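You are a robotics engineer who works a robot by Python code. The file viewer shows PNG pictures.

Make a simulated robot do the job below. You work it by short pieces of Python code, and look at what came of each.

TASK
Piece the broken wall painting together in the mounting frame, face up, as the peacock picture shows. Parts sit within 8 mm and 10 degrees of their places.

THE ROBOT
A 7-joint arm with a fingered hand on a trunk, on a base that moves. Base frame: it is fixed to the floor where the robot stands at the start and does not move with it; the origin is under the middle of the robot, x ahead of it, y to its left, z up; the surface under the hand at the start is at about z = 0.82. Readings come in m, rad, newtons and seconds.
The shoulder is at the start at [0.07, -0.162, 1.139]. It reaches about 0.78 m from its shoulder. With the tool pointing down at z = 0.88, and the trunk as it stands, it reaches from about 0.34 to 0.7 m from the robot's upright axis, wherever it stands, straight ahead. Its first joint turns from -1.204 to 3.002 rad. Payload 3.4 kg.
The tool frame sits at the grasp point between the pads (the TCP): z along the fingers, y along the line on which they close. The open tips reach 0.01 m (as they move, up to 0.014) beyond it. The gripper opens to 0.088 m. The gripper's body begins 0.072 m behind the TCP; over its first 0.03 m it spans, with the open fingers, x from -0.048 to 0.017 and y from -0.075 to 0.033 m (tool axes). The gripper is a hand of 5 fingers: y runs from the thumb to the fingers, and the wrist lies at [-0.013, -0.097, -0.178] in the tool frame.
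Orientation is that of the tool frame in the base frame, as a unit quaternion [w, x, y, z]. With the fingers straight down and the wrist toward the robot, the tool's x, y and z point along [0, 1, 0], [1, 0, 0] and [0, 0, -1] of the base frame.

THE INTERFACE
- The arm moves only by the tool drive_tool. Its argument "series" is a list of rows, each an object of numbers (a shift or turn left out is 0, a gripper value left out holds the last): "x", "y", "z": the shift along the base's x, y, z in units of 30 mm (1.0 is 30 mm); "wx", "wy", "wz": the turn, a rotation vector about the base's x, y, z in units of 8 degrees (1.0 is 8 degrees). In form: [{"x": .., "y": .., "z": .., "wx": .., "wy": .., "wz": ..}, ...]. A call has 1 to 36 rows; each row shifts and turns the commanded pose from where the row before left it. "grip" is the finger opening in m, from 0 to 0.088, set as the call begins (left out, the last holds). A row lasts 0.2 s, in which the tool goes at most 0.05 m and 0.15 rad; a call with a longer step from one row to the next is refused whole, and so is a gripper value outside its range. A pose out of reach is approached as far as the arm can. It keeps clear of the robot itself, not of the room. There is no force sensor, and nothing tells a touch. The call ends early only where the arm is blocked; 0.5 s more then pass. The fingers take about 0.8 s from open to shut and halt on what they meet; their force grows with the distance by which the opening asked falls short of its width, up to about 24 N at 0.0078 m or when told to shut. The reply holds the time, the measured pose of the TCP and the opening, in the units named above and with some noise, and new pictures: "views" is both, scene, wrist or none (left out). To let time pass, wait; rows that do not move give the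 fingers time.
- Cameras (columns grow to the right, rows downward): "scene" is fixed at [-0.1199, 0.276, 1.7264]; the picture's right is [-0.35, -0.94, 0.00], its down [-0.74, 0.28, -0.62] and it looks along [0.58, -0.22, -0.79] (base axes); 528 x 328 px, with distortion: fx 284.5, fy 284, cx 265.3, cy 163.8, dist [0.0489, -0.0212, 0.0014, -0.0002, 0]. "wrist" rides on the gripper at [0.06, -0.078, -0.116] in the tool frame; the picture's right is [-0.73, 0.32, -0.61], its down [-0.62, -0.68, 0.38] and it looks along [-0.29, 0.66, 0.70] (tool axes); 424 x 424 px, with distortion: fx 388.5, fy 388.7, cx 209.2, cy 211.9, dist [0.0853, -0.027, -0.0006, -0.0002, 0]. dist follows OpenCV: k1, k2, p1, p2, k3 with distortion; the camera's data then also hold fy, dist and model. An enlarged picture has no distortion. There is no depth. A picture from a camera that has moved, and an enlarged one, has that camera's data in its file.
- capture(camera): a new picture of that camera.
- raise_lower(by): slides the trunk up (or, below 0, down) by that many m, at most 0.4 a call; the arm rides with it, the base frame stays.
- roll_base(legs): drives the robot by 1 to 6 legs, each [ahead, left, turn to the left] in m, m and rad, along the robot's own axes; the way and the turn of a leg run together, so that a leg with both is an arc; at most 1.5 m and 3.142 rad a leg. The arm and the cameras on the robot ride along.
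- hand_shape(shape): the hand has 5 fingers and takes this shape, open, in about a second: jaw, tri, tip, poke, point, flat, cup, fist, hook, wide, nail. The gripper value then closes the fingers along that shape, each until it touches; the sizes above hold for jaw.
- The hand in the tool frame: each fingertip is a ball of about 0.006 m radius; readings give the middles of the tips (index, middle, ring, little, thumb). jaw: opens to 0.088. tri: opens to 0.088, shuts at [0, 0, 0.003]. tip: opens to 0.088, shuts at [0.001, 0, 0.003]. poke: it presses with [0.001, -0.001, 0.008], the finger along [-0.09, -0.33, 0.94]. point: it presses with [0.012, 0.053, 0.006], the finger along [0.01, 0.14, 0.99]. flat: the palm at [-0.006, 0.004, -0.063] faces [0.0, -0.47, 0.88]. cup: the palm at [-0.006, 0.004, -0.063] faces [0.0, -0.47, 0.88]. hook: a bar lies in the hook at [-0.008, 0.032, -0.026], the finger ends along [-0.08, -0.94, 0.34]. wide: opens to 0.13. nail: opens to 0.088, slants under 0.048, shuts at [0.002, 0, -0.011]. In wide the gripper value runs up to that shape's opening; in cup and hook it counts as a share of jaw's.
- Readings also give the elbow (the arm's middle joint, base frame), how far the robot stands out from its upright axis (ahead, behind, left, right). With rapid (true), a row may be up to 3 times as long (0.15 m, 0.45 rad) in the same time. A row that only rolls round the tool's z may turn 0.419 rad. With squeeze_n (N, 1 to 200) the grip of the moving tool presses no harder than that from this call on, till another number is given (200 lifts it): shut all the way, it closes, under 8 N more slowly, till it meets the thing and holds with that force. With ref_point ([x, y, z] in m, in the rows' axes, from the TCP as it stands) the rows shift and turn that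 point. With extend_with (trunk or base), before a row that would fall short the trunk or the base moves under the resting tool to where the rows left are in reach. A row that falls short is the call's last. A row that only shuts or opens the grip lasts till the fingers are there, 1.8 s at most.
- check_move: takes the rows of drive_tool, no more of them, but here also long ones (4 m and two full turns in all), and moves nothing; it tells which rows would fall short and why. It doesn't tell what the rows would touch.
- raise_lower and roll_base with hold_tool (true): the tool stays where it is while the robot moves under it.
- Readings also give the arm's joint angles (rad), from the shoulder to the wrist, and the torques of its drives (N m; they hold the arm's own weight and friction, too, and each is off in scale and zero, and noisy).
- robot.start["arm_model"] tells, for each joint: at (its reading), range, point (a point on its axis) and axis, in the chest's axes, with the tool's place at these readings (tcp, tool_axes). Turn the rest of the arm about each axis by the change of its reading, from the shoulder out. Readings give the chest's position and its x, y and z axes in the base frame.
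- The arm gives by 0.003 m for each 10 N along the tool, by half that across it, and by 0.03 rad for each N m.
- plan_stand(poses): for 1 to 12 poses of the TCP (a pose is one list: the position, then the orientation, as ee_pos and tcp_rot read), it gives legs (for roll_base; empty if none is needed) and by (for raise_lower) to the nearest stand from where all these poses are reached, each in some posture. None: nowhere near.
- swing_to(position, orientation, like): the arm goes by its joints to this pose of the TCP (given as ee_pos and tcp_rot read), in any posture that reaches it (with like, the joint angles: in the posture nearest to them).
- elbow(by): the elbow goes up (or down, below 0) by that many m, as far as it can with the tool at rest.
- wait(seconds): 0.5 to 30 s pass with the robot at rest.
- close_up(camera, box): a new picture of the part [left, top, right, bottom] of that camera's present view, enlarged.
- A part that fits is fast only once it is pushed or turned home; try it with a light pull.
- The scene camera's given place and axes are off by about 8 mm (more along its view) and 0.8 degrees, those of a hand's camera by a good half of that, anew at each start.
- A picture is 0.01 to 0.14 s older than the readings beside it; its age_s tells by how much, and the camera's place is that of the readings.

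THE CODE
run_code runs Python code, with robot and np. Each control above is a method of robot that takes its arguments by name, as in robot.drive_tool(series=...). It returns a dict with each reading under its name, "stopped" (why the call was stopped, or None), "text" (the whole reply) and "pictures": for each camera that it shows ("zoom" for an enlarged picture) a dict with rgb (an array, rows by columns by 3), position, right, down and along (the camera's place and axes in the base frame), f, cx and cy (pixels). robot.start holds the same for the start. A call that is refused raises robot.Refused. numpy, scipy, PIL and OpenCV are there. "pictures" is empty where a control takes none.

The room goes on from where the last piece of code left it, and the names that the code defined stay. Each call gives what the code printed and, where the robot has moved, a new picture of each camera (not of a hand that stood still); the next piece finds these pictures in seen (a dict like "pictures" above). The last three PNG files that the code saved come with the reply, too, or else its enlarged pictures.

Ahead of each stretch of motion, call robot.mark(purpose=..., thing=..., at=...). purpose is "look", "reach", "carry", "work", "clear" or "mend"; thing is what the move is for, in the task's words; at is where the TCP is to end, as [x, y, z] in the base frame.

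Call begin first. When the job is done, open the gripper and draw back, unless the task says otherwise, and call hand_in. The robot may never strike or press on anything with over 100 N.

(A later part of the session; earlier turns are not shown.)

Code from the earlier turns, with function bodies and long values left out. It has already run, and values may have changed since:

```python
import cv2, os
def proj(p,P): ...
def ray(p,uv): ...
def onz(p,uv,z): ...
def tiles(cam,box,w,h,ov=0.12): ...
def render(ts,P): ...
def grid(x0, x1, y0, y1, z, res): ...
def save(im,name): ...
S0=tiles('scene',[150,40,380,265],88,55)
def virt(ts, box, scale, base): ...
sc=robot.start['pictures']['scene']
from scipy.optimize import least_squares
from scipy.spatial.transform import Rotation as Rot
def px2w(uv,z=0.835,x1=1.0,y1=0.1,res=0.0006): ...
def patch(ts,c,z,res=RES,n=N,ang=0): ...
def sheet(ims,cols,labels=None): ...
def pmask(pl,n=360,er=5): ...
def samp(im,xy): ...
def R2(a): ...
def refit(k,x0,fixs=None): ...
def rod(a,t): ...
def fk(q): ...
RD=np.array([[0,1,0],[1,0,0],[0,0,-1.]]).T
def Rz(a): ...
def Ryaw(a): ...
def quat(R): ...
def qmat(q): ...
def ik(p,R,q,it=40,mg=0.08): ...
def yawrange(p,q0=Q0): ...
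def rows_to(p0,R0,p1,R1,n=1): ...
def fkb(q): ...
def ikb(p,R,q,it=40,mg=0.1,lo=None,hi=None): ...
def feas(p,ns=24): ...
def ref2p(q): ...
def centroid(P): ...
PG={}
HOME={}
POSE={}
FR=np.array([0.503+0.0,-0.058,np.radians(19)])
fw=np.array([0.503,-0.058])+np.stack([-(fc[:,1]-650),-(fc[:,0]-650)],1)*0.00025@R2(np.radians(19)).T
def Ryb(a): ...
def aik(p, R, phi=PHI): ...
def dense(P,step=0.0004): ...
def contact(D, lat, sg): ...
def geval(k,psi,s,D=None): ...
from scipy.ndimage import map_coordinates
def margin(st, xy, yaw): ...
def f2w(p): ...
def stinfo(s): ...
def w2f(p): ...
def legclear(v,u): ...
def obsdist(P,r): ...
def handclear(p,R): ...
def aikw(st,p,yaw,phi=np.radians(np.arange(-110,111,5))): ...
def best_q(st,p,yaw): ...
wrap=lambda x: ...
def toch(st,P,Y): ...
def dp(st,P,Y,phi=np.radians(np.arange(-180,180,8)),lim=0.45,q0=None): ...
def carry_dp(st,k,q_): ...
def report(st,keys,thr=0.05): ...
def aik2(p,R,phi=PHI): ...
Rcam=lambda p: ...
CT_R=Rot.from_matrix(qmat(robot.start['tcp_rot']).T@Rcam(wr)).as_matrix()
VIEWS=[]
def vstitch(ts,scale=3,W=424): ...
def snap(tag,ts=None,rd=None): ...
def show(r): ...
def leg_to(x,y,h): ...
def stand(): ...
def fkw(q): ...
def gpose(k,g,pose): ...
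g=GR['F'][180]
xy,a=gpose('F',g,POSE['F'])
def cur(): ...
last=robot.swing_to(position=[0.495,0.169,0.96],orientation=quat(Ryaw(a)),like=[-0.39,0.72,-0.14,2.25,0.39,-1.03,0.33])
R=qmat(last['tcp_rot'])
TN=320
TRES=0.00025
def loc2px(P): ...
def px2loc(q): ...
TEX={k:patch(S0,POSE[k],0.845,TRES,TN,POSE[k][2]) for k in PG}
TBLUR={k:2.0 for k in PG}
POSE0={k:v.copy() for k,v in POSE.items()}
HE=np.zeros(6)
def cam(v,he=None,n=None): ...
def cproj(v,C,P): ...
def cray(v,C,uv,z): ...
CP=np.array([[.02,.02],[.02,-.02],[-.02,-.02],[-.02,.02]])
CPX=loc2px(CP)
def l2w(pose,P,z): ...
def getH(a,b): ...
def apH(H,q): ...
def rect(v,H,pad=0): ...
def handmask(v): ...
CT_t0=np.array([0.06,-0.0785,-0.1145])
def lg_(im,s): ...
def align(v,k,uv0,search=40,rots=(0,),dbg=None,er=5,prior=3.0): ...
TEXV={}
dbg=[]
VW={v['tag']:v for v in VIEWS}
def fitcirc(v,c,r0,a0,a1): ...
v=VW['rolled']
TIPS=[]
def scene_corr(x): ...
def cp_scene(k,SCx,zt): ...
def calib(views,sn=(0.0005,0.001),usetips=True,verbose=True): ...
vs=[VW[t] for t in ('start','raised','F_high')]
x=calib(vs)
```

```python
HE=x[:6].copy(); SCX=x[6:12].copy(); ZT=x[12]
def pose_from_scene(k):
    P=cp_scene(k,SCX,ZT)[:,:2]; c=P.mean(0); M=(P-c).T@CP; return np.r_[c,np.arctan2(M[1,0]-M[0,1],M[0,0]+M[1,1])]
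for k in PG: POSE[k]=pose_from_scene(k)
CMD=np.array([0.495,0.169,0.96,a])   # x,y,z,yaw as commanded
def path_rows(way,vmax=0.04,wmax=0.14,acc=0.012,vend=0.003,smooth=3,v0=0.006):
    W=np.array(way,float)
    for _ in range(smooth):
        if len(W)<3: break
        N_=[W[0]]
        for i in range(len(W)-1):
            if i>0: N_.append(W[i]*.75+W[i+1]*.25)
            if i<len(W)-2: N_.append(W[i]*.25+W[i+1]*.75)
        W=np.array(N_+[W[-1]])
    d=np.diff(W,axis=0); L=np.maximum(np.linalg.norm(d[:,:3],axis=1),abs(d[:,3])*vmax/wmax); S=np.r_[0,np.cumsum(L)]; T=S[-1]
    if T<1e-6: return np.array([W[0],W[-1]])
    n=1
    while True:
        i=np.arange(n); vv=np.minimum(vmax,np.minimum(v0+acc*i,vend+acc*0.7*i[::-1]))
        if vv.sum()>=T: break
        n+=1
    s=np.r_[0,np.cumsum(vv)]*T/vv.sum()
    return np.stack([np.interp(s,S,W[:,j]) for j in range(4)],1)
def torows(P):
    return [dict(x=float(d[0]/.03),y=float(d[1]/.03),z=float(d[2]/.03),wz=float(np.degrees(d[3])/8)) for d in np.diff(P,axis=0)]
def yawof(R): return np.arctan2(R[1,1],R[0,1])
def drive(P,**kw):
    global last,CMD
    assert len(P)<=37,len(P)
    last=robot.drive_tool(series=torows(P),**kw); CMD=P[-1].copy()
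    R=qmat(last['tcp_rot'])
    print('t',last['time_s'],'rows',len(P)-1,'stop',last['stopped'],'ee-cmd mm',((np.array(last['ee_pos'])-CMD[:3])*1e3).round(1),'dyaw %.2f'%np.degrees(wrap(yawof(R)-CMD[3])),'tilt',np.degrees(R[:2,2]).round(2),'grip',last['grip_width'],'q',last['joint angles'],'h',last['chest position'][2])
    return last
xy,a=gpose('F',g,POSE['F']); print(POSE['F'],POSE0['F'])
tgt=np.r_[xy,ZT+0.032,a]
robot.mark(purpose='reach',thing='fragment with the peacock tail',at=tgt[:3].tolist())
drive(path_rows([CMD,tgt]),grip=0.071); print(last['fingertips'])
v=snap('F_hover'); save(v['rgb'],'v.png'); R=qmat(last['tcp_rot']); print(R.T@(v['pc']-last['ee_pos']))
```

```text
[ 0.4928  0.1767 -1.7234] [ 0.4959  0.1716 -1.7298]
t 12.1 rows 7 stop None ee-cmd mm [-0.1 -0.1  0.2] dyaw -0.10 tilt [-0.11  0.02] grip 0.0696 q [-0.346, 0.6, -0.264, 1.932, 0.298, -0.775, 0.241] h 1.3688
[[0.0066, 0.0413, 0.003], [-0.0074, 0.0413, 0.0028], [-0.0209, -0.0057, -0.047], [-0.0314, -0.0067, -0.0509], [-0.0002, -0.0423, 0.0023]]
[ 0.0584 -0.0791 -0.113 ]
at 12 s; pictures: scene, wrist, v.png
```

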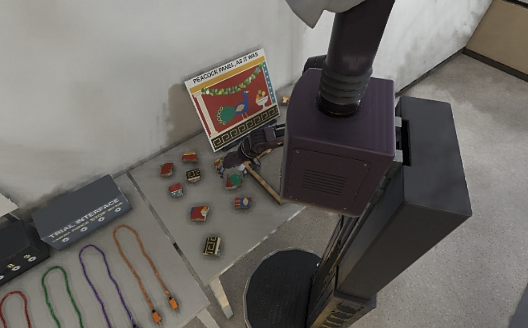

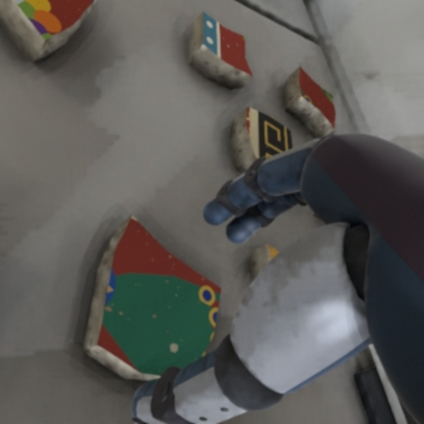

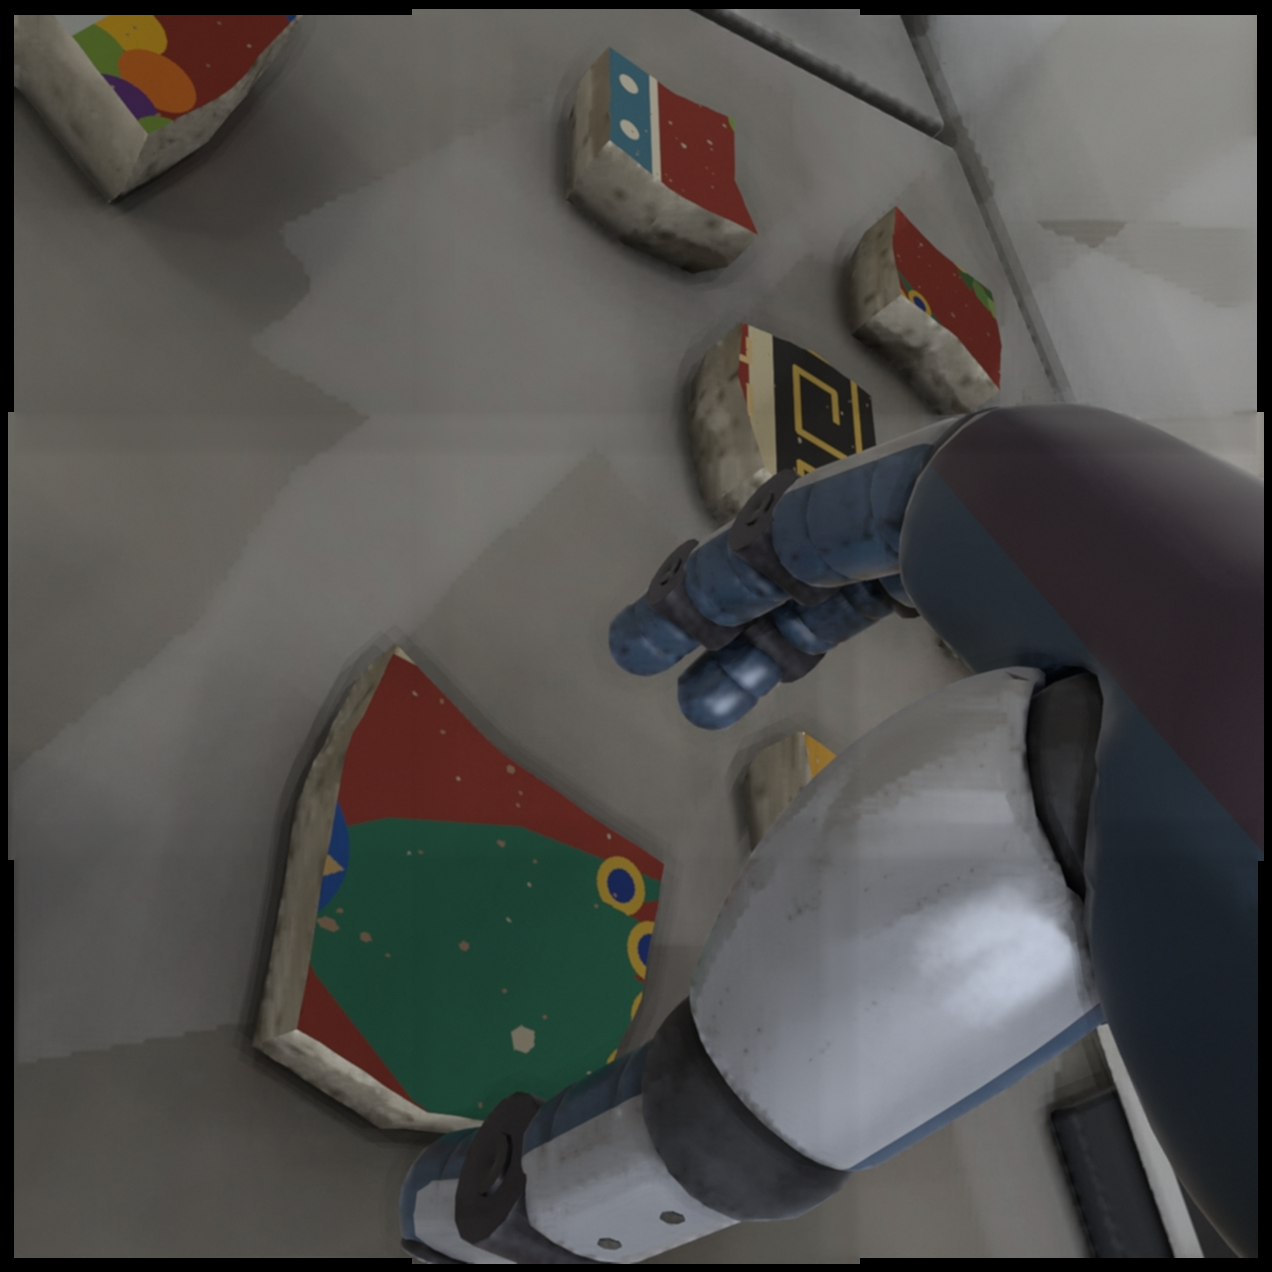

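```python
def observe(v,keys,search=30,rots=(0,),dbg=None,minvis=0.4,z=None,poses=None):
    C=cam(v); v.setdefault('obs',{})
    for k in keys:
        P=l2w((poses or POSE)[k],CP,ZT if z is None else z)
        if ((P-C[1])@C[0][:,2]).min()<0.05: continue
        uv=cproj(v,C,P)
        if (uv.max(0)<0).any() or (uv.min(0)>1272).any(): continue
        o=align(v,k,uv,search=search,rots=rots,dbg=dbg)
        v['obs'].pop(k,None)
        if o and o['vis']>minvis and o['sd']<3 and o['res']<1.5: v['obs'][k]=o
    print(v['tag'],{k:(round(o['res'],2),round(float(o['sd']),1)) for k,o in v['obs'].items()})
dbg=[]
VW={v['tag']:v for v in VIEWS}
for i,t in enumerate(('start','raised','F_high')): VW[t]['n']=x[13+6*i:19+6*i]; observe(VW[t],PG,search=0)
v=VW['F_hover']; observe(v,PG,dbg=dbg)
for i,c in ((0,(647,638)),(1,(716,692))):
    xx,sd=fitcirc(v,c,37,70,230); ft=np.array(v['rd']['fingertips'][i]); C=(CT_R@Rot.from_rotvec(HE[3:]).as_matrix(),CT_t0+CT_R@HE[:3]); print(xx,sd,cproj(v,C,ft),v['f']*.006/((ft-C[1])@C[0][:,2])); TIPS.append((ft,xx))
vs=[VW[t] for t in ('start','raised','F_high','F_hover')]
for v in VIEWS: v['Rg'],v['pg']=v['Rc'],v['pc']
print('given'); xa=calib(vs)
for v in VIEWS:
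    R=qmat(v['rd']['tcp_rot']); v['Rc']=R@CT_R; v['pc']=np.array(v['rd']['ee_pos'])+R@CT_t0
print('ee'); xb=calib(vs)
save(sheet(dbg,4),'d.png')
```

```text
start {'K': (0.77, 0.6), 'Q': (0.51, 0.6), 'J': (0.8, 0.8), 'S': (0.59, 1.7), 'L': (0.5, 0.6), 'R': (0.42, 0.8), 'T': (0.74, 0.6), 'P': (0.78, 0.4), 'M': (1.01, 0.8), 'N': (1.1, 1.1), 'O': (1.17, 0.8)}
raised {'K': (0.87, 0.7), 'J': (0.89, 1.0), 'L': (0.54, 0.7), 'R': (0.44, 0.9), 'T': (0.85, 0.7), 'P': (0.89, 0.5), 'M': (1.23, 1.1), 'N': (1.28, 1.4), 'O': (1.32, 1.0)}
F_high {'D': (0.51, 1.2), 'B': (0.55, 3.0), 'A': (0.41, 1.0), 'E': (0.53, 1.2), 'F': (0.4, 0.4), 'C': (1.0, 0.7)}
F_hover {'A': (0.35, 1.1), 'E': (0.51, 1.2), 'F': (0.38, 0.5), 'C': (1.14, 1.1)}
[644.6671 638.8232  36.6177] 0.34674313400316326 [653.9032 638.2206] 39.11062674595381
[712.8543 693.08    36.2577] 0.5351630077381131 [719.2154 692.9317] 38.265575356197736
given
cost 192.89434138100867 285
he [ 1.7558 -3.5737 -3.719   2.6671  3.2754  8.6954] sd [0.4358 0.4063 0.9734 1.0509 0.7871 1.0733]
sc [-6.0519 -1.7904 -1.2446 -6.9254  2.3822 -6.5827] sd [0.8713 0.6434 0.9283 0.3549 0.9629 1.0898]
zt 0.8399691085919377 0.0011613193107839859
start [ 0.22 -0.88  0.35 -1.02 -0.49 -0.76]
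raised [-0.13  1.02 -0.1   0.85  1.54  1.54]
F_high [ 0.24 -0.14  0.02  0.17 -0.15 -0.21]
F_hover [-0.33 -0.03 -0.29  0.95  0.01 -0.69]
ee
cost 194.04926698334148 285
he [ 1.5581 -3.2634 -4.5758  4.2865  4.0226  8.1753] sd [0.4374 0.4074 0.9752 1.0532 0.7885 1.0764]
sc [-5.1668 -2.0349 -0.0704 -6.8659  1.5651 -7.2531] sd [0.8706 0.644  0.9294 0.3557 0.9656 1.0931]
zt 0.8423694850914832 0.0011634397514524936
start [ 0.29  0.37  0.11 -0.4   0.74 -0.8 ]
raised [-0.22 -0.21  0.12 -1.14  1.11 -0.44]
F_high [-0.3  -0.2  -0.27 -0.11  1.23  0.64]
F_hover [ 0.22  0.02  0.02  2.5  -0.39  0.51]
at 12 s; pictures: d.png
```

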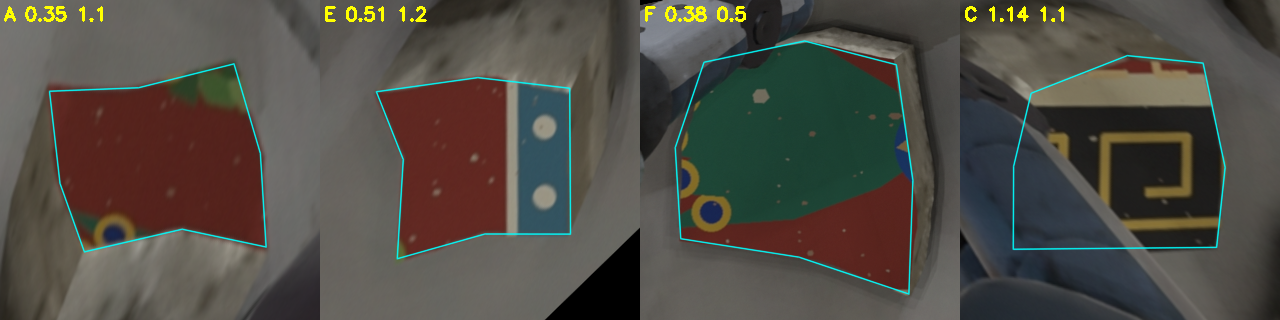

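```python
def setbasis(v):
    if 'Rg' not in v: v['Rg'],v['pg']=v['Rc'],v['pc']
    R=Rot.from_matrix([qmat(v['rd']['tcp_rot']),v['Rg']@CT_R.T]).mean().as_matrix(); v['Rt']=R; v['Rc']=R@CT_R; v['pc']=np.array(v['rd']['ee_pos'])+R@CT_t0
for v in VIEWS: setbasis(v)
_snap=snap
def snap(tag):
    v=_snap(tag); setbasis(v); v['cmd']=CMD.copy(); v['obs']={}; VW[tag]=v; return v
x=calib(vs,sn=(0.0004,0.0012)); HE=x[:6].copy(); SCX=x[6:12].copy(); ZT=x[12]
for i,v in enumerate(vs): v['n']=x[13+6*i:19+6*i]
CPL={}
for k in PG:
    POSE[k]=pose_from_scene(k); CPL[k]=(cp_scene(k,SCX,ZT)[:,:2]-POSE[k][:2])@R2(POSE[k][2])
print({k:round(float(np.linalg.norm(CPL[k])/np.linalg.norm(CP)),4) for k in PG})
v=VW['F_hover']; C=cam(v)
for top,bot in (((297,1030),(255,1046)),((150,133),(116,201)),((611,141),(568,197)),((899,297),(854,331))):
    P=cray(v,C,top,ZT); s=least_squares(lambda h:cproj(v,C,P-[0,0,h[0]])-bot,[.016]); print(s.x,s.fun)
def tool_true(v):
    n=v.get('n',np.zeros(6)); return np.array(v['rd']['ee_pos'])+n[:3],Rot.from_rotvec(n[3:]).as_matrix()@v['Rt']
def resid(v,C,o,P):
    e=o['L']@(apH(o['Hi'],cproj(v,C,P))-CPX).ravel(); return e/(1+(e@e)/32)**.25
def locate(v,k,z=None):
    C=cam(v); o=v['obs'][k]
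    s=least_squares(lambda p:resid(v,C,o,l2w(p,CPL[k],ZT if z is None else z)),POSE[k],x_scale=[.001,.001,.02]); return s.x,s.cost
print(locate(v,'F'),POSE['F'])
```

```text
cost 188.695222903741 285
he [ 1.5727 -3.4306 -5.1932  3.4009  3.6329  8.2075] sd [0.4384 0.4065 0.8707 1.0497 0.8264 1.0571]
sc [-5.3174 -2.094   0.0719 -6.8683  2.0767 -7.0829] sd [0.764  0.6222 0.8181 0.3624 0.9108 1.0071]
zt 0.843014578463503 0.001040538072340987
start [ 0.21  0.21  0.13 -0.69  0.1  -0.8 ]
raised [-0.16 -0.09  0.06 -0.59  1.46  0.44]
F_high [-0.31 -0.19 -0.2   0.11  0.78  0.25]
F_hover [ 0.25  0.06 -0.    1.94 -0.05 -0.03]
{'K': 0.9922, 'D': 0.9939, 'B': 0.9921, 'Q': 0.996, 'J': 0.9917, 'S': 0.9974, 'A': 0.9921, 'L': 0.9929, 'R': 0.9971, 'E': 0.9937, 'T': 0.9974, 'F': 0.9954, 'H': 0.9968, 'G': 0.9958, 'P': 0.9954, 'M': 0.9942, 'N': 0.9941, 'C': 0.9935, 'O': 0.9952, 'I': 0.9978}
[0.0138] [0.1013 0.2611]
[0.0175] [1.7683 0.8281]
[0.0194] [-3.2454 -2.8224]
[0.0176] [0.3954 0.511 ]
(array([ 0.491 ,  0.1759, -1.7239]), np.float64(0.5121667420196522)) [ 0.4911  0.176  -1.7239]
at 12 s; pictures: none, as the robot has not moved
```

```python
def pick_target(v,k,g,z):
    pose,c=locate(v,k); xy,a=gpose(k,g,pose); pt,Rt=tool_true(v)
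    return np.r_[CMD[:2]+xy-pt[:2],CMD[2]+z-pt[2],CMD[3]+wrap(a-yawof(Rt))],pose
tgt,POSE['F']=pick_target(v,'F',g,0.8375); print(tgt,tgt-CMD)
robot.mark(purpose='reach',thing='fragment with the peacock tail',at=tgt[:3].tolist())
drive(path_rows([CMD,np.r_[tgt[:2],tgt[2]+0.018,tgt[3]],tgt],acc=0.006))
v=snap('F_down'); save(v['rgb'],'v0.png')
def grip(w,**kw):
    global last
    last=robot.drive_tool(series=[dict(x=0)],grip=w,**kw); print('t',last['time_s'],'stop',last['stopped'],'ee-cmd',((np.array(last['ee_pos'])-CMD[:3])*1e3).round(1),'grip',last['grip_width'],[last['fingertips'][i] for i in (0,1,4)])
grip(0.0,squeeze_n=10)
v=snap('F_grip'); save(v['rgb'],'v.png')
```

```text
[0.49   0.1736 0.8373 1.2092] [-0.0019 -0.0008 -0.0333  0.0004]
t 13.4 rows 5 stop None ee-cmd mm [ 0.5 -1.6  0.3] dyaw -0.13 tilt [-0.11  0.02] grip 0.0695 q [-0.323, 0.56, -0.298, 1.796, 0.283, -0.67, 0.211] h 1.3688
t 15.0 stop None ee-cmd [ 0.2 -1.7  0.4] grip 0.0493 [[0.0067, 0.0304, 0.0026], [-0.007, 0.0314, 0.004], [-0.0002, -0.0305, 0.0016]]
at 15 s; pictures: scene, wrist, v0.png, v.png
```

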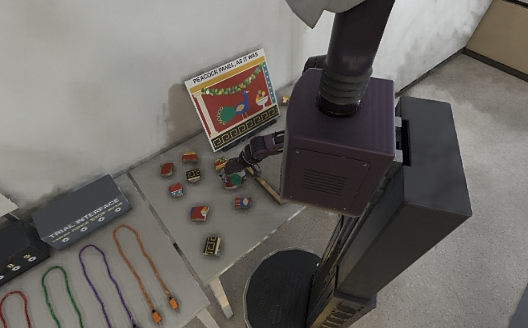

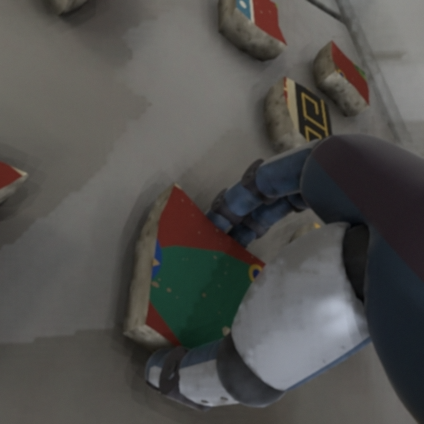

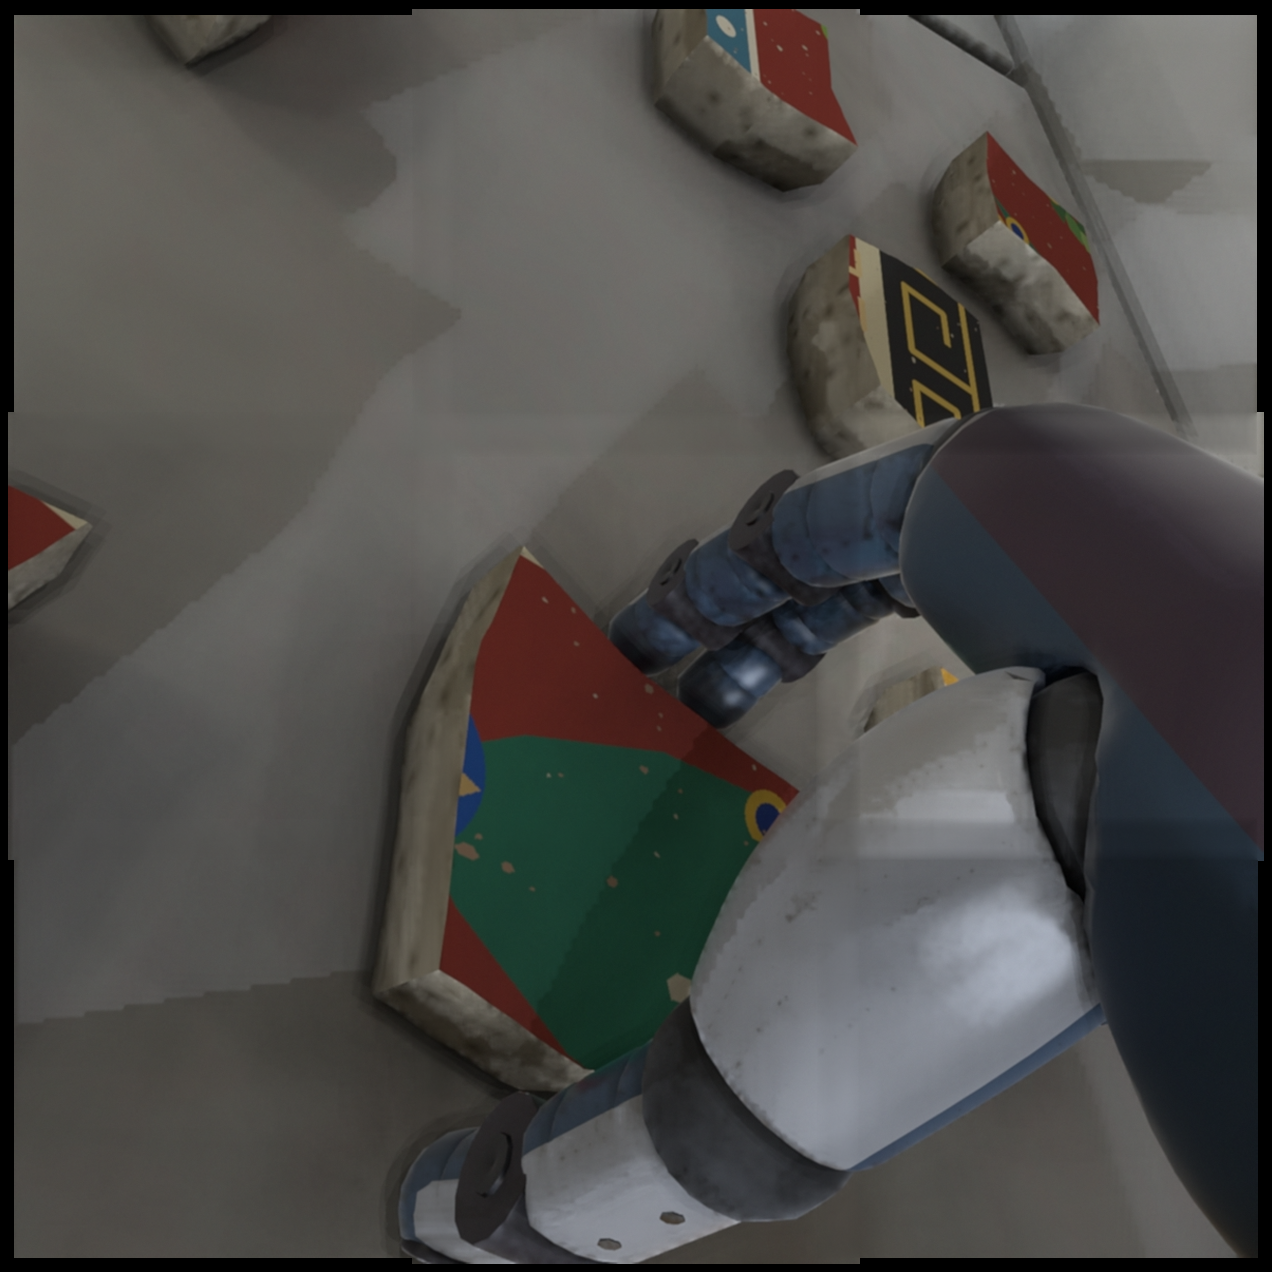

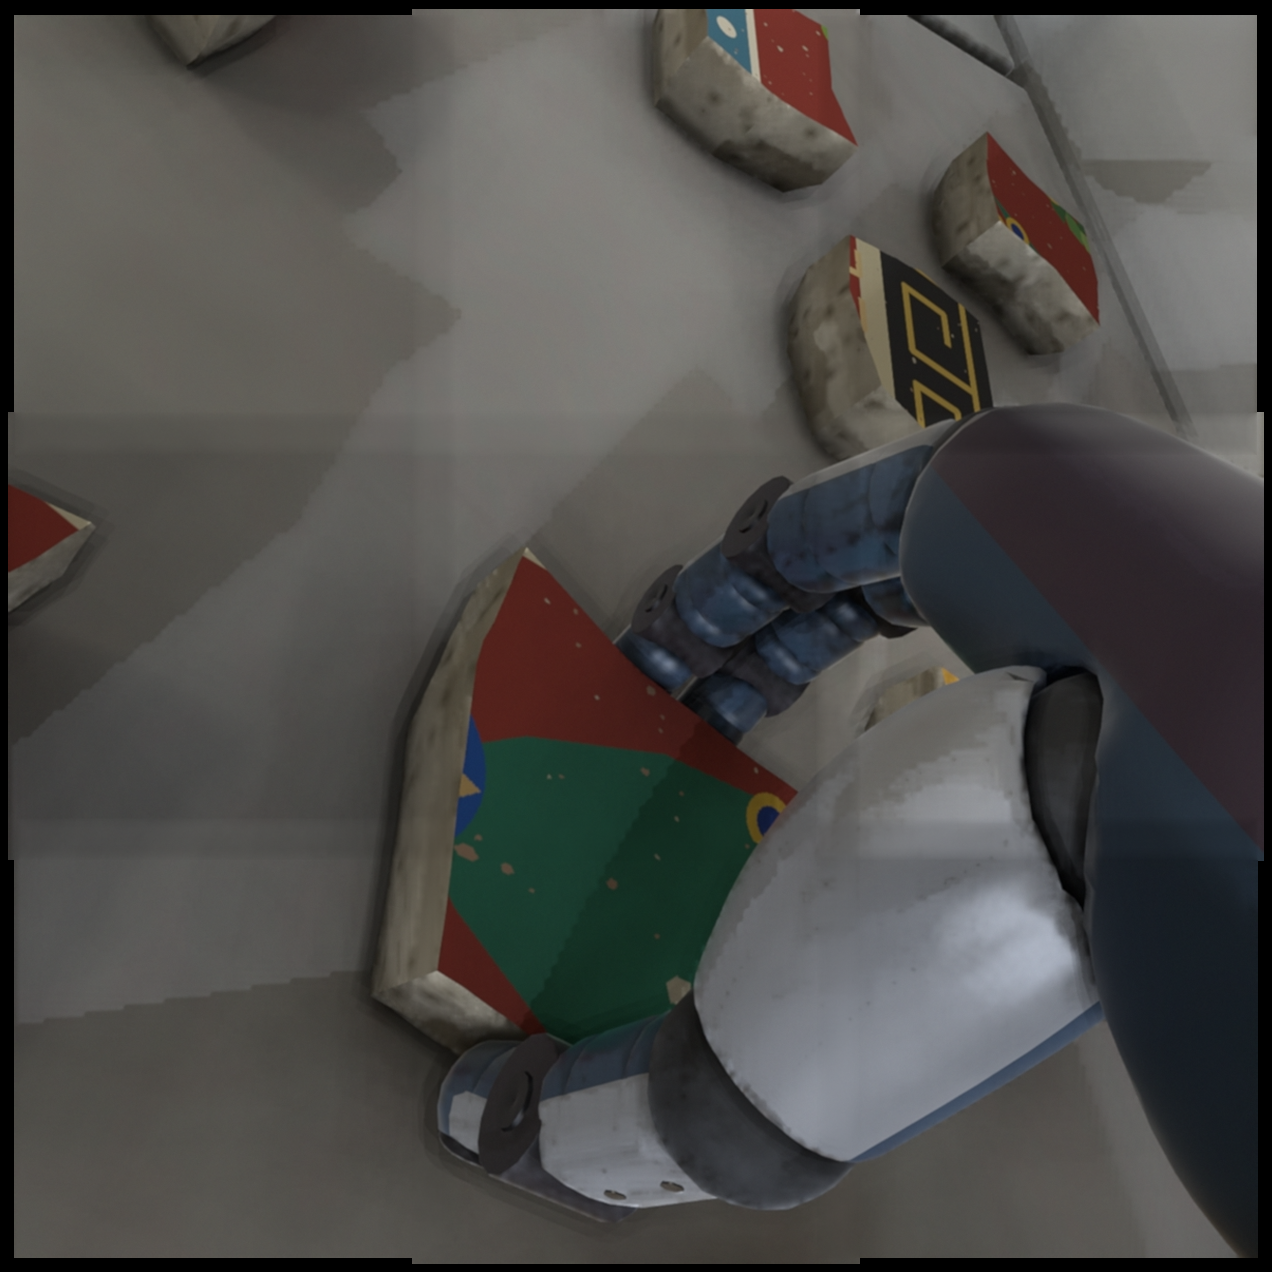

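```python
def fitview(v,keys=None,sn=(0.0006,0.0015),sp=(0.0002,0.003),verbose=True):
    keys=[k for k in v['obs'] if keys is None or k in keys]
    def f(x):
        C=cam(v,None,x[:6]); r=[x[:3]/sn[0],x[3:6]/sn[1]]
        for i,k in enumerate(keys):
            d=x[6+3*i:9+3*i]; r+=[d/[sp[0],sp[0],sp[1]],resid(v,C,v['obs'][k],l2w(POSE[k]+d,CPL[k],ZT))]
        return np.concatenate(r)
    s=least_squares(f,np.zeros(6+3*len(keys)),x_scale=.001); v['n']=s.x[:6]
    if verbose: print(v['tag'],'n',(s.x[:6]*1e3).round(2),'cost %.1f'%s.cost)
    return s
for t in ('F_down','F_grip'):
    v=VW[t]; observe(v,PG,search=20,minvis=.35); fitview(v,[k for k in PG if k!='F' or t=='F_down'])
def inhand(v,k,p0,stilt=0.05,sz=0.003):
    # 6-dof pose of the top face in the tool frame; p0=(R,t) first guess
    C=(CT_R@Rot.from_rotvec(HE[3:]).as_matrix(),CT_t0+CT_R@HE[:3]); o=v['obs'][k]; P=np.c_[CPL[k],np.zeros(4)]
    def f(x): return np.r_[resid(v,C,o,P@(Rot.from_rotvec(x[3:]).as_matrix()@p0[0]).T+p0[1]+x[:3]),x[2]/sz,x[3:5]/stilt]
    s=least_squares(f,np.zeros(6),x_scale=.001); sd=np.sqrt(np.diag(np.linalg.inv(s.jac.T@s.jac)))
    R=Rot.from_rotvec(s.x[3:]).as_matrix()@p0[0]; t=p0[1]+s.x[:3]
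    print('in hand t',(t*1e3).round(2),'change mm',(s.x[:3]*1e3).round(2),'deg',np.degrees(s.x[3:]).round(2),'sd',(sd[:3]*1e3).round(2),np.degrees(sd[3:]).round(2),'cost %.1f'%s.cost)
    return R,t
def in_tool(v,pose):
    pt,Rt=tool_true(v); return Rt.T@Rz(pose[2]),Rt.T@(np.r_[pose[:2],ZT]-pt)
v=VW['F_grip']; IH=inhand(v,'F',in_tool(v,POSE['F']))
D=np.c_[dense(PG['F'])*0.9954,np.zeros(len(dense(PG['F'])))]@IH[0].T+IH[1]
for i in (0,1,4):
    ft=np.array(last['fingertips'][i]); print(i,np.linalg.norm(D[:,:2]-ft[:2],axis=1).min(),ft[2]-IH[1][2])
# frame from the corrected scene camera
def scene_pt(P,z):
    d=(P-sc['position'])@Rcam(sc); Rn,pn=scene_corr(SCX); d=d@Rn.T; return pn+d*((z-pn[2])/d[:,2])[:,None]
ZF=ZT-0.007
fw2=scene_pt(np.c_[fw,np.full(4,0.839)],ZF)[:,:2]
FR[:2]=fw2.mean(0); d=(fw2[0]-fw2[1])+(fw2[3]-fw2[2]); FR[2]=np.arctan2(d[1],d[0])-np.pi/2; print(FR,np.degrees(FR[2]),(fw2-FR[:2])@R2(FR[2]))
def place_cmd(IH,pose,z):
    # tool x,y,z,yaw that puts the held top face at pose, height z
    ay=np.arctan2(*(RD@IH[0][:,0])[[1,0]]); yaw=pose[2]-ay
    return np.r_[np.r_[pose[:2],z]-Ryaw(yaw)@IH[1],yaw]
SCL=0.995
def home(k): return np.r_[f2w(HOME[k]*SCL),FR[2]]
tg=place_cmd(IH,home('F'),ZT+0.024); tg[3]=CMD[3]+wrap(tg[3]-CMD[3]); print(CMD,tg)
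def carry_way(a,b,up=0.045,zt=None):
    zt=max(a[2]+up,b[2]+0.018) if zt is None else zt
    return [a,np.r_[a[:2],a[2]+0.6*(zt-a[2]),a[3]],np.r_[a[:2],zt,a[3]]*.9+np.r_[b[:2],zt,b[3]]*.1,np.r_[a[:2],zt,a[3]]*.1+np.r_[b[:2],zt,b[3]]*.9,b]
P=path_rows(carry_way(CMD,tg)); print(P.round(3))
def chk(P):
    r=robot.check_move(series=torows(P)); return r['would fall short']
print(chk(np.vstack([P,tg-[0,0,.024,0]])))
```

```text
F_down {'A': (0.36, 1.0), 'E': (0.47, 2.3), 'F': (0.37, 1.2), 'C': (0.9, 0.7)}
F_down n [-0.25  0.68 -0.04  1.95  0.28  0.07] cost 23.8
F_grip {'A': (0.35, 1.1), 'E': (0.5, 2.2), 'F': (0.37, 1.2), 'C': (0.89, 0.7)}
F_grip n [-0.32  0.55 -0.21  2.88  0.94  0.12] cost 24.2
in hand t [-0.02  3.43 -4.75] change mm [-0.19 -0.25  0.77] deg [-1.01 -0.03  0.47] sd [0.22 0.34 0.47] [0.38 0.3  0.16] cost 0.4
0 0.003035988279289421 0.007349068563953208
1 0.003792000211491525 0.00874906856395321
4 0.004832123879712664 0.006349068563953208
[ 0.4983 -0.053   0.3331] 19.08652643587811 [[ 0.0991  0.1286]
 [ 0.0991 -0.1287]
 [-0.0991 -0.1286]
 [-0.0991  0.1287]]
[0.49   0.1736 0.8373 1.2092] [ 0.4677 -0.0152  0.8623  3.2727]
[[ 0.49   0.174  0.837  1.209]
 [ 0.49   0.174  0.843  1.209]
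 [ 0.49   0.172  0.86   1.224]
 [ 0.489  0.163  0.874  1.324]
 [ 0.487  0.151  0.878  1.459]
 [ 0.486  0.138  0.88   1.593]
 [ 0.484  0.126  0.881  1.728]
 [ 0.483  0.114  0.882  1.863]
 [ 0.481  0.102  0.882  1.997]
 [ 0.48   0.089  0.882  2.132]
 [ 0.479  0.077  0.882  2.266]
 [ 0.477  0.065  0.882  2.401]
 [ 0.476  0.052  0.882  2.536]
 [ 0.474  0.04   0.881  2.67 ]
 [ 0.473  0.028  0.881  2.805]
 [ 0.471  0.015  0.879  2.939]
 [ 0.47   0.004  0.877  3.063]
 [ 0.469 -0.005  0.872  3.158]
 [ 0.468 -0.011  0.867  3.224]
 [ 0.468 -0.014  0.863  3.263]
 [ 0.468 -0.015  0.862  3.273]]
Traceback (most recent call last):
  File "code36", line 47, in <module>
    print(chk(np.vstack([P,tg-[0,0,.024,0]])))
          ~~~^^^^^^^^^^^^^^^^^^^^^^^^^^^^^^^^
  File "code36", line 46, in chk
    r=robot.check_move(series=torows(P)); return r['would fall short']
                                                 ~^^^^^^^^^^^^^^^^^^^^
KeyError: 'would fall short'
at 15 s; pictures: scene, wrist
```

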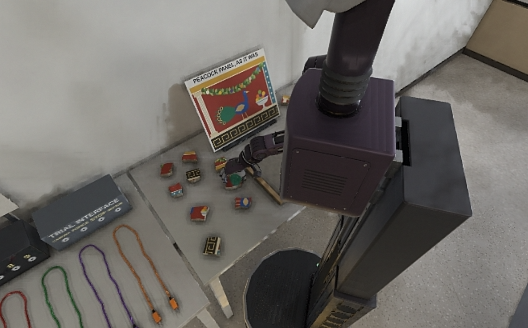

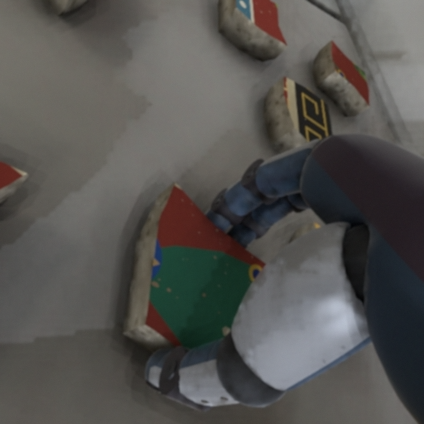

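```python
def chk(P):
    r=robot.check_move(series=torows(P)); return r.get('would fall short')
r=robot.check_move(series=torows(np.vstack([P,tg-[0,0,.024,0]]))); print(r['text'])
if 'would fall short' not in r:
    robot.mark(purpose='carry',thing='fragment with the peacock tail',at=(tg[:3]-[0,0,.024]).tolist())
    drive(P); print(last['fingertips'])
    v=snap('F_over'); save(v['rgb'],'v.png')
```

```text
every row is in reach
fingertips at the last pose, as now bent (base frame): [[0.437, -0.026, 0.835], [0.434, -0.012, 0.835], [0.47, 0.006, 0.888], [0.47, 0.016, 0.893], [0.498, -0.011, 0.836]]
t 19.5 rows 20 stop None ee-cmd mm [-0.2  0.3 -1. ] dyaw -0.13 tilt [0.08 0.09] grip 0.0497 q [0.072, 1.211, -1.038, 1.721, 1.644, -1.007, -2.15] h 1.37
[[0.0066, 0.0313, 0.0043], [-0.0077, 0.0321, 0.0024], [-0.0211, -0.0045, -0.0545], [-0.0314, -0.0046, -0.0592], [0.0012, -0.0316, 0.0021]]
at 20 s; pictures: scene, wrist, v.png
```

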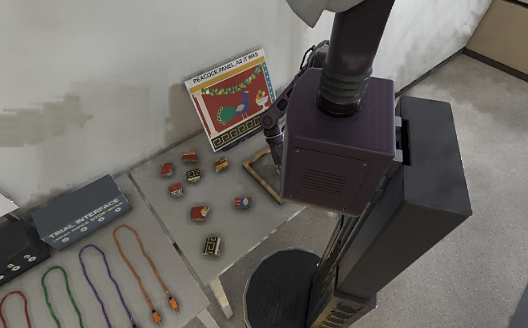

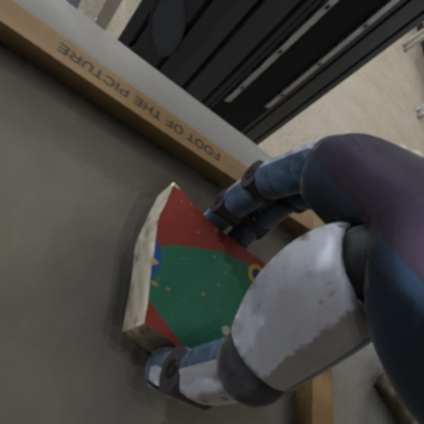

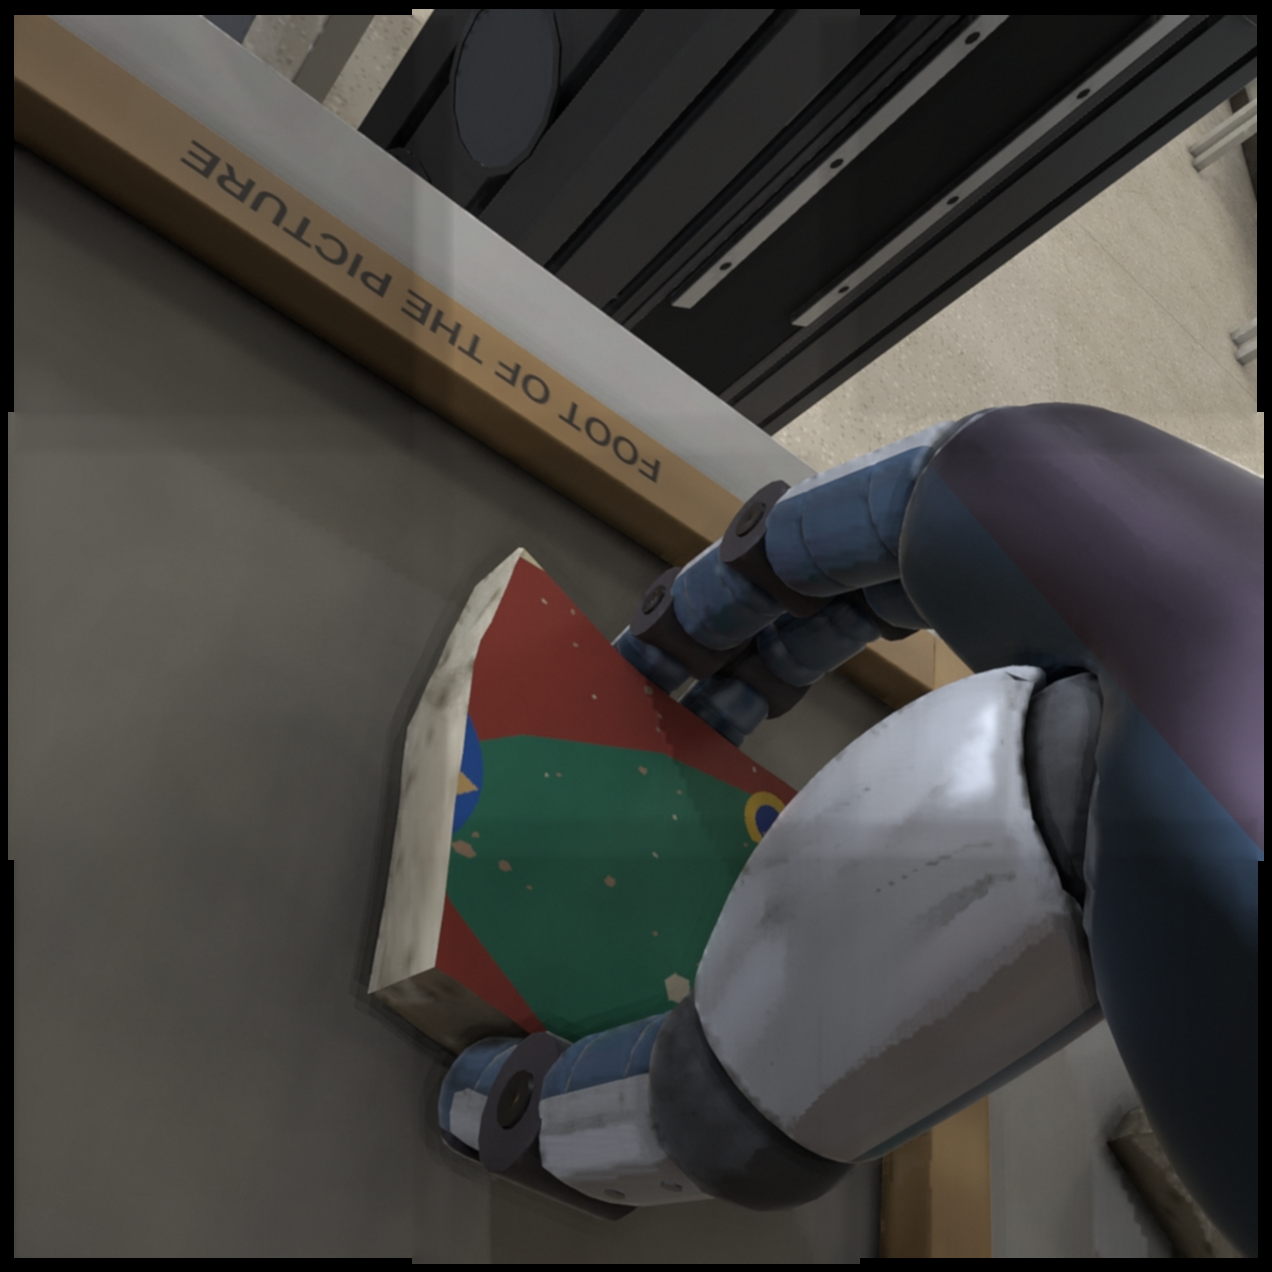

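```python
FP=np.array([0.0991,0.12865,0.016,ZF,ZT-0.018])   # half height, half width, bar, top z, floor z
def frame_lines(FR,FP):
    hx,hy,b,zf,zb=FP; L={}
    for nm,(ax,sg) in dict(top=(0,1),foot=(0,-1),left=(1,1),right=(1,-1)).items():
        h,o=(hx,hy) if ax==0 else (hy,hx)
        for kind,off,z,ext in (('in',h,zf,o),('out',h+b,zf,o+b),('bot',h,zb,o)):
            A_=np.zeros((2,2)); A_[:,ax]=sg*off; A_[:,1-ax]=[-ext,ext]; L[nm+'_'+kind]=l2w(FR,A_,z)
    return L
def occl(v,C,P,skip=()):
    # hidden by the hand, the held piece or pieces in the frame
    uv=cproj(v,C,P); H_,W_=v['rgb'].shape[:2]; bad=(uv[:,0]<35)|(uv[:,1]<35)|(uv[:,0]>W_-35)|(uv[:,1]>H_-35)|(((P-C[1])@C[0][:,2])<0.04)
    m=v['om']; ui=np.clip(np.round(uv).astype(int),0,[W_-1,H_-1]); return bad|(m[ui[:,1],ui[:,0]]>0)
def prism_mask(m,v,C,top,dn):
    for s in np.linspace(0,1,9):
        P=top+dn*s
        if ((P-C[1])@C[0][:,2]).min()>0.02: cv2.fillPoly(m,[np.round(cproj(v,C,P)).astype(np.int32)],1)
PLACED=[]; TH=0.018
def held_mask(v,k,IH):
    m=np.zeros(v['rgb'].shape[:2],np.uint8); C=(CT_R@Rot.from_rotvec(HE[3:]).as_matrix(),CT_t0+CT_R@HE[:3])
    prism_mask(m,v,C,np.c_[PG[k],np.zeros(len(PG[k]))]@IH[0].T+IH[1],-IH[0][:,2]*TH); return cv2.dilate(m,np.ones((15,15),np.uint8))
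def frame_edges(v,C=None,rng_=8,draw=None):
    C=cam(v) if C is None else C
    if not v.get('scene'):
        m=handmask(v).copy()
        if 'held' in v: m|=held_mask(v,*v['held'])
        for k in v.get('placed',[]): prism_mask(m,v,C,l2w(POSE[k],PG[k],ZT),np.array([0,0,-TH]))
        v['om']=cv2.dilate(m,np.ones((13,13),np.uint8))
    im=lg_(v['rgb'],1.2); E={}; cl=(C[1][:2]-FR[:2])@R2(FR[2])
    for nm,(a_,b_) in frame_lines(FR,FP).items():
        side,kind=nm.split('_'); ax,sg=dict(top=(0,1),foot=(0,-1),left=(1,1),right=(1,-1))[side]
        if kind=='bot' and sg*cl[ax]>FP[ax]-0.04: continue
        n=int(np.linalg.norm(b_-a_)/0.002); s=np.linspace(0.03,0.97,n); P=a_+(b_-a_)*s[:,None]; ok=~occl(v,C,P); P=P[ok]
        if len(P)<6: continue
        uv=cproj(v,C,P); t=cproj(v,C,P+(b_-a_)*.01)-uv; t/=np.linalg.norm(t,axis=1)[:,None]; nr=t[:,::-1]*[1,-1]; rr=np.arange(-rng_-1,rng_+1.01,.25)
        pr=0
        for ds in (-3,0,3):
            Q=uv[:,None]+nr[:,None]*rr[None,:,None]+t[:,None]*ds; pr=pr+samp(im,Q.reshape(-1,2)).reshape(len(P),-1,3)/3
        gd=np.gradient(pr,axis=1)*4; G=np.sqrt((gd.mean(2))**2+4*(gd[...,0]-gd[...,2])**2); G=cv2.GaussianBlur(G.astype(np.float32),(9,1),2)[:,4:-4]; i=G.argmax(1); gm=G.max(1)
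        ok=(i>0)&(i<G.shape[1]-1)&(gm>0.12); q=(uv+nr*rr[4:-4][i][:,None])[ok]
        if len(q)<6: continue
        vx,vy,x0,y0=cv2.fitLine(q.astype(np.float32),cv2.DIST_WELSCH,0,.01,.01).ravel(); e=(q-[x0,y0])@[-vy,vx]; inl=abs(e)<1.0
        if inl.sum()<max(6,.45*len(P)): continue
        q=q[inl]; c=q.mean(0); dvec=np.linalg.svd(q-c)[2][0]; sp=((q-c)@dvec).std(); E[nm]=(np.array([c-dvec*sp,c+dvec*sp]),len(q))
        if draw is not None:
            for p_ in q: cv2.circle(draw,tuple(np.round(p_).astype(int).tolist()),2,(255,0,0),-1)
            for p_ in uv: cv2.circle(draw,tuple(np.round(p_).astype(int).tolist()),1,(0,255,255),-1)
    v['edges']=E; return E
def edge_res(v,C,L,sig=0.8):
    r=[]
    for nm,(q,n) in v.get('edges',{}).items():
        a_,b_=L[nm]; nn=np.cross(a_-C[1],b_-C[1])@C[0]; nn/=np.hypot(nn[0],nn[1])
        e=((q[:,0]-v['cx'])*nn[0]+(q[:,1]-v['cy'])*nn[1]+v['f']*nn[2])/(sig*np.sqrt(1+15/n)*(2 if nm.endswith('bot') else 1)); r.append(e/(1+e*e/9)**.25)
    return np.concatenate(r) if r else np.zeros(0)
VS=virt(S0,[235,125,342,212],6,sc); VS['scene']=True; VS['om']=np.zeros(VS['rgb'].shape[:2],np.uint8); VS['om'][VS['rgb'].sum(2)==0]=1
d1=VS['rgb'].copy(); print({k:e[1] for k,e in frame_edges(VS,scene_corr(SCX),3,d1).items()}); save(cv2.resize(d1,None,fx=2,fy=2),'e1.png')
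v=VW['F_over']; v['held']=('F',IH); d2=v['rgb'].copy(); print({k:e[1] for k,e in frame_edges(v,None,16,d2).items()}); save(d2,'e2.png')
```

```text
{'top_in': 120, 'top_out': 144, 'top_bot': 128, 'foot_in': 128, 'left_in': 99, 'left_out': 115, 'right_in': 99, 'right_out': 115, 'right_bot': 99}
{'foot_in': 68, 'left_in': 7}
at 20 s; pictures: e1.png, e2.png
```

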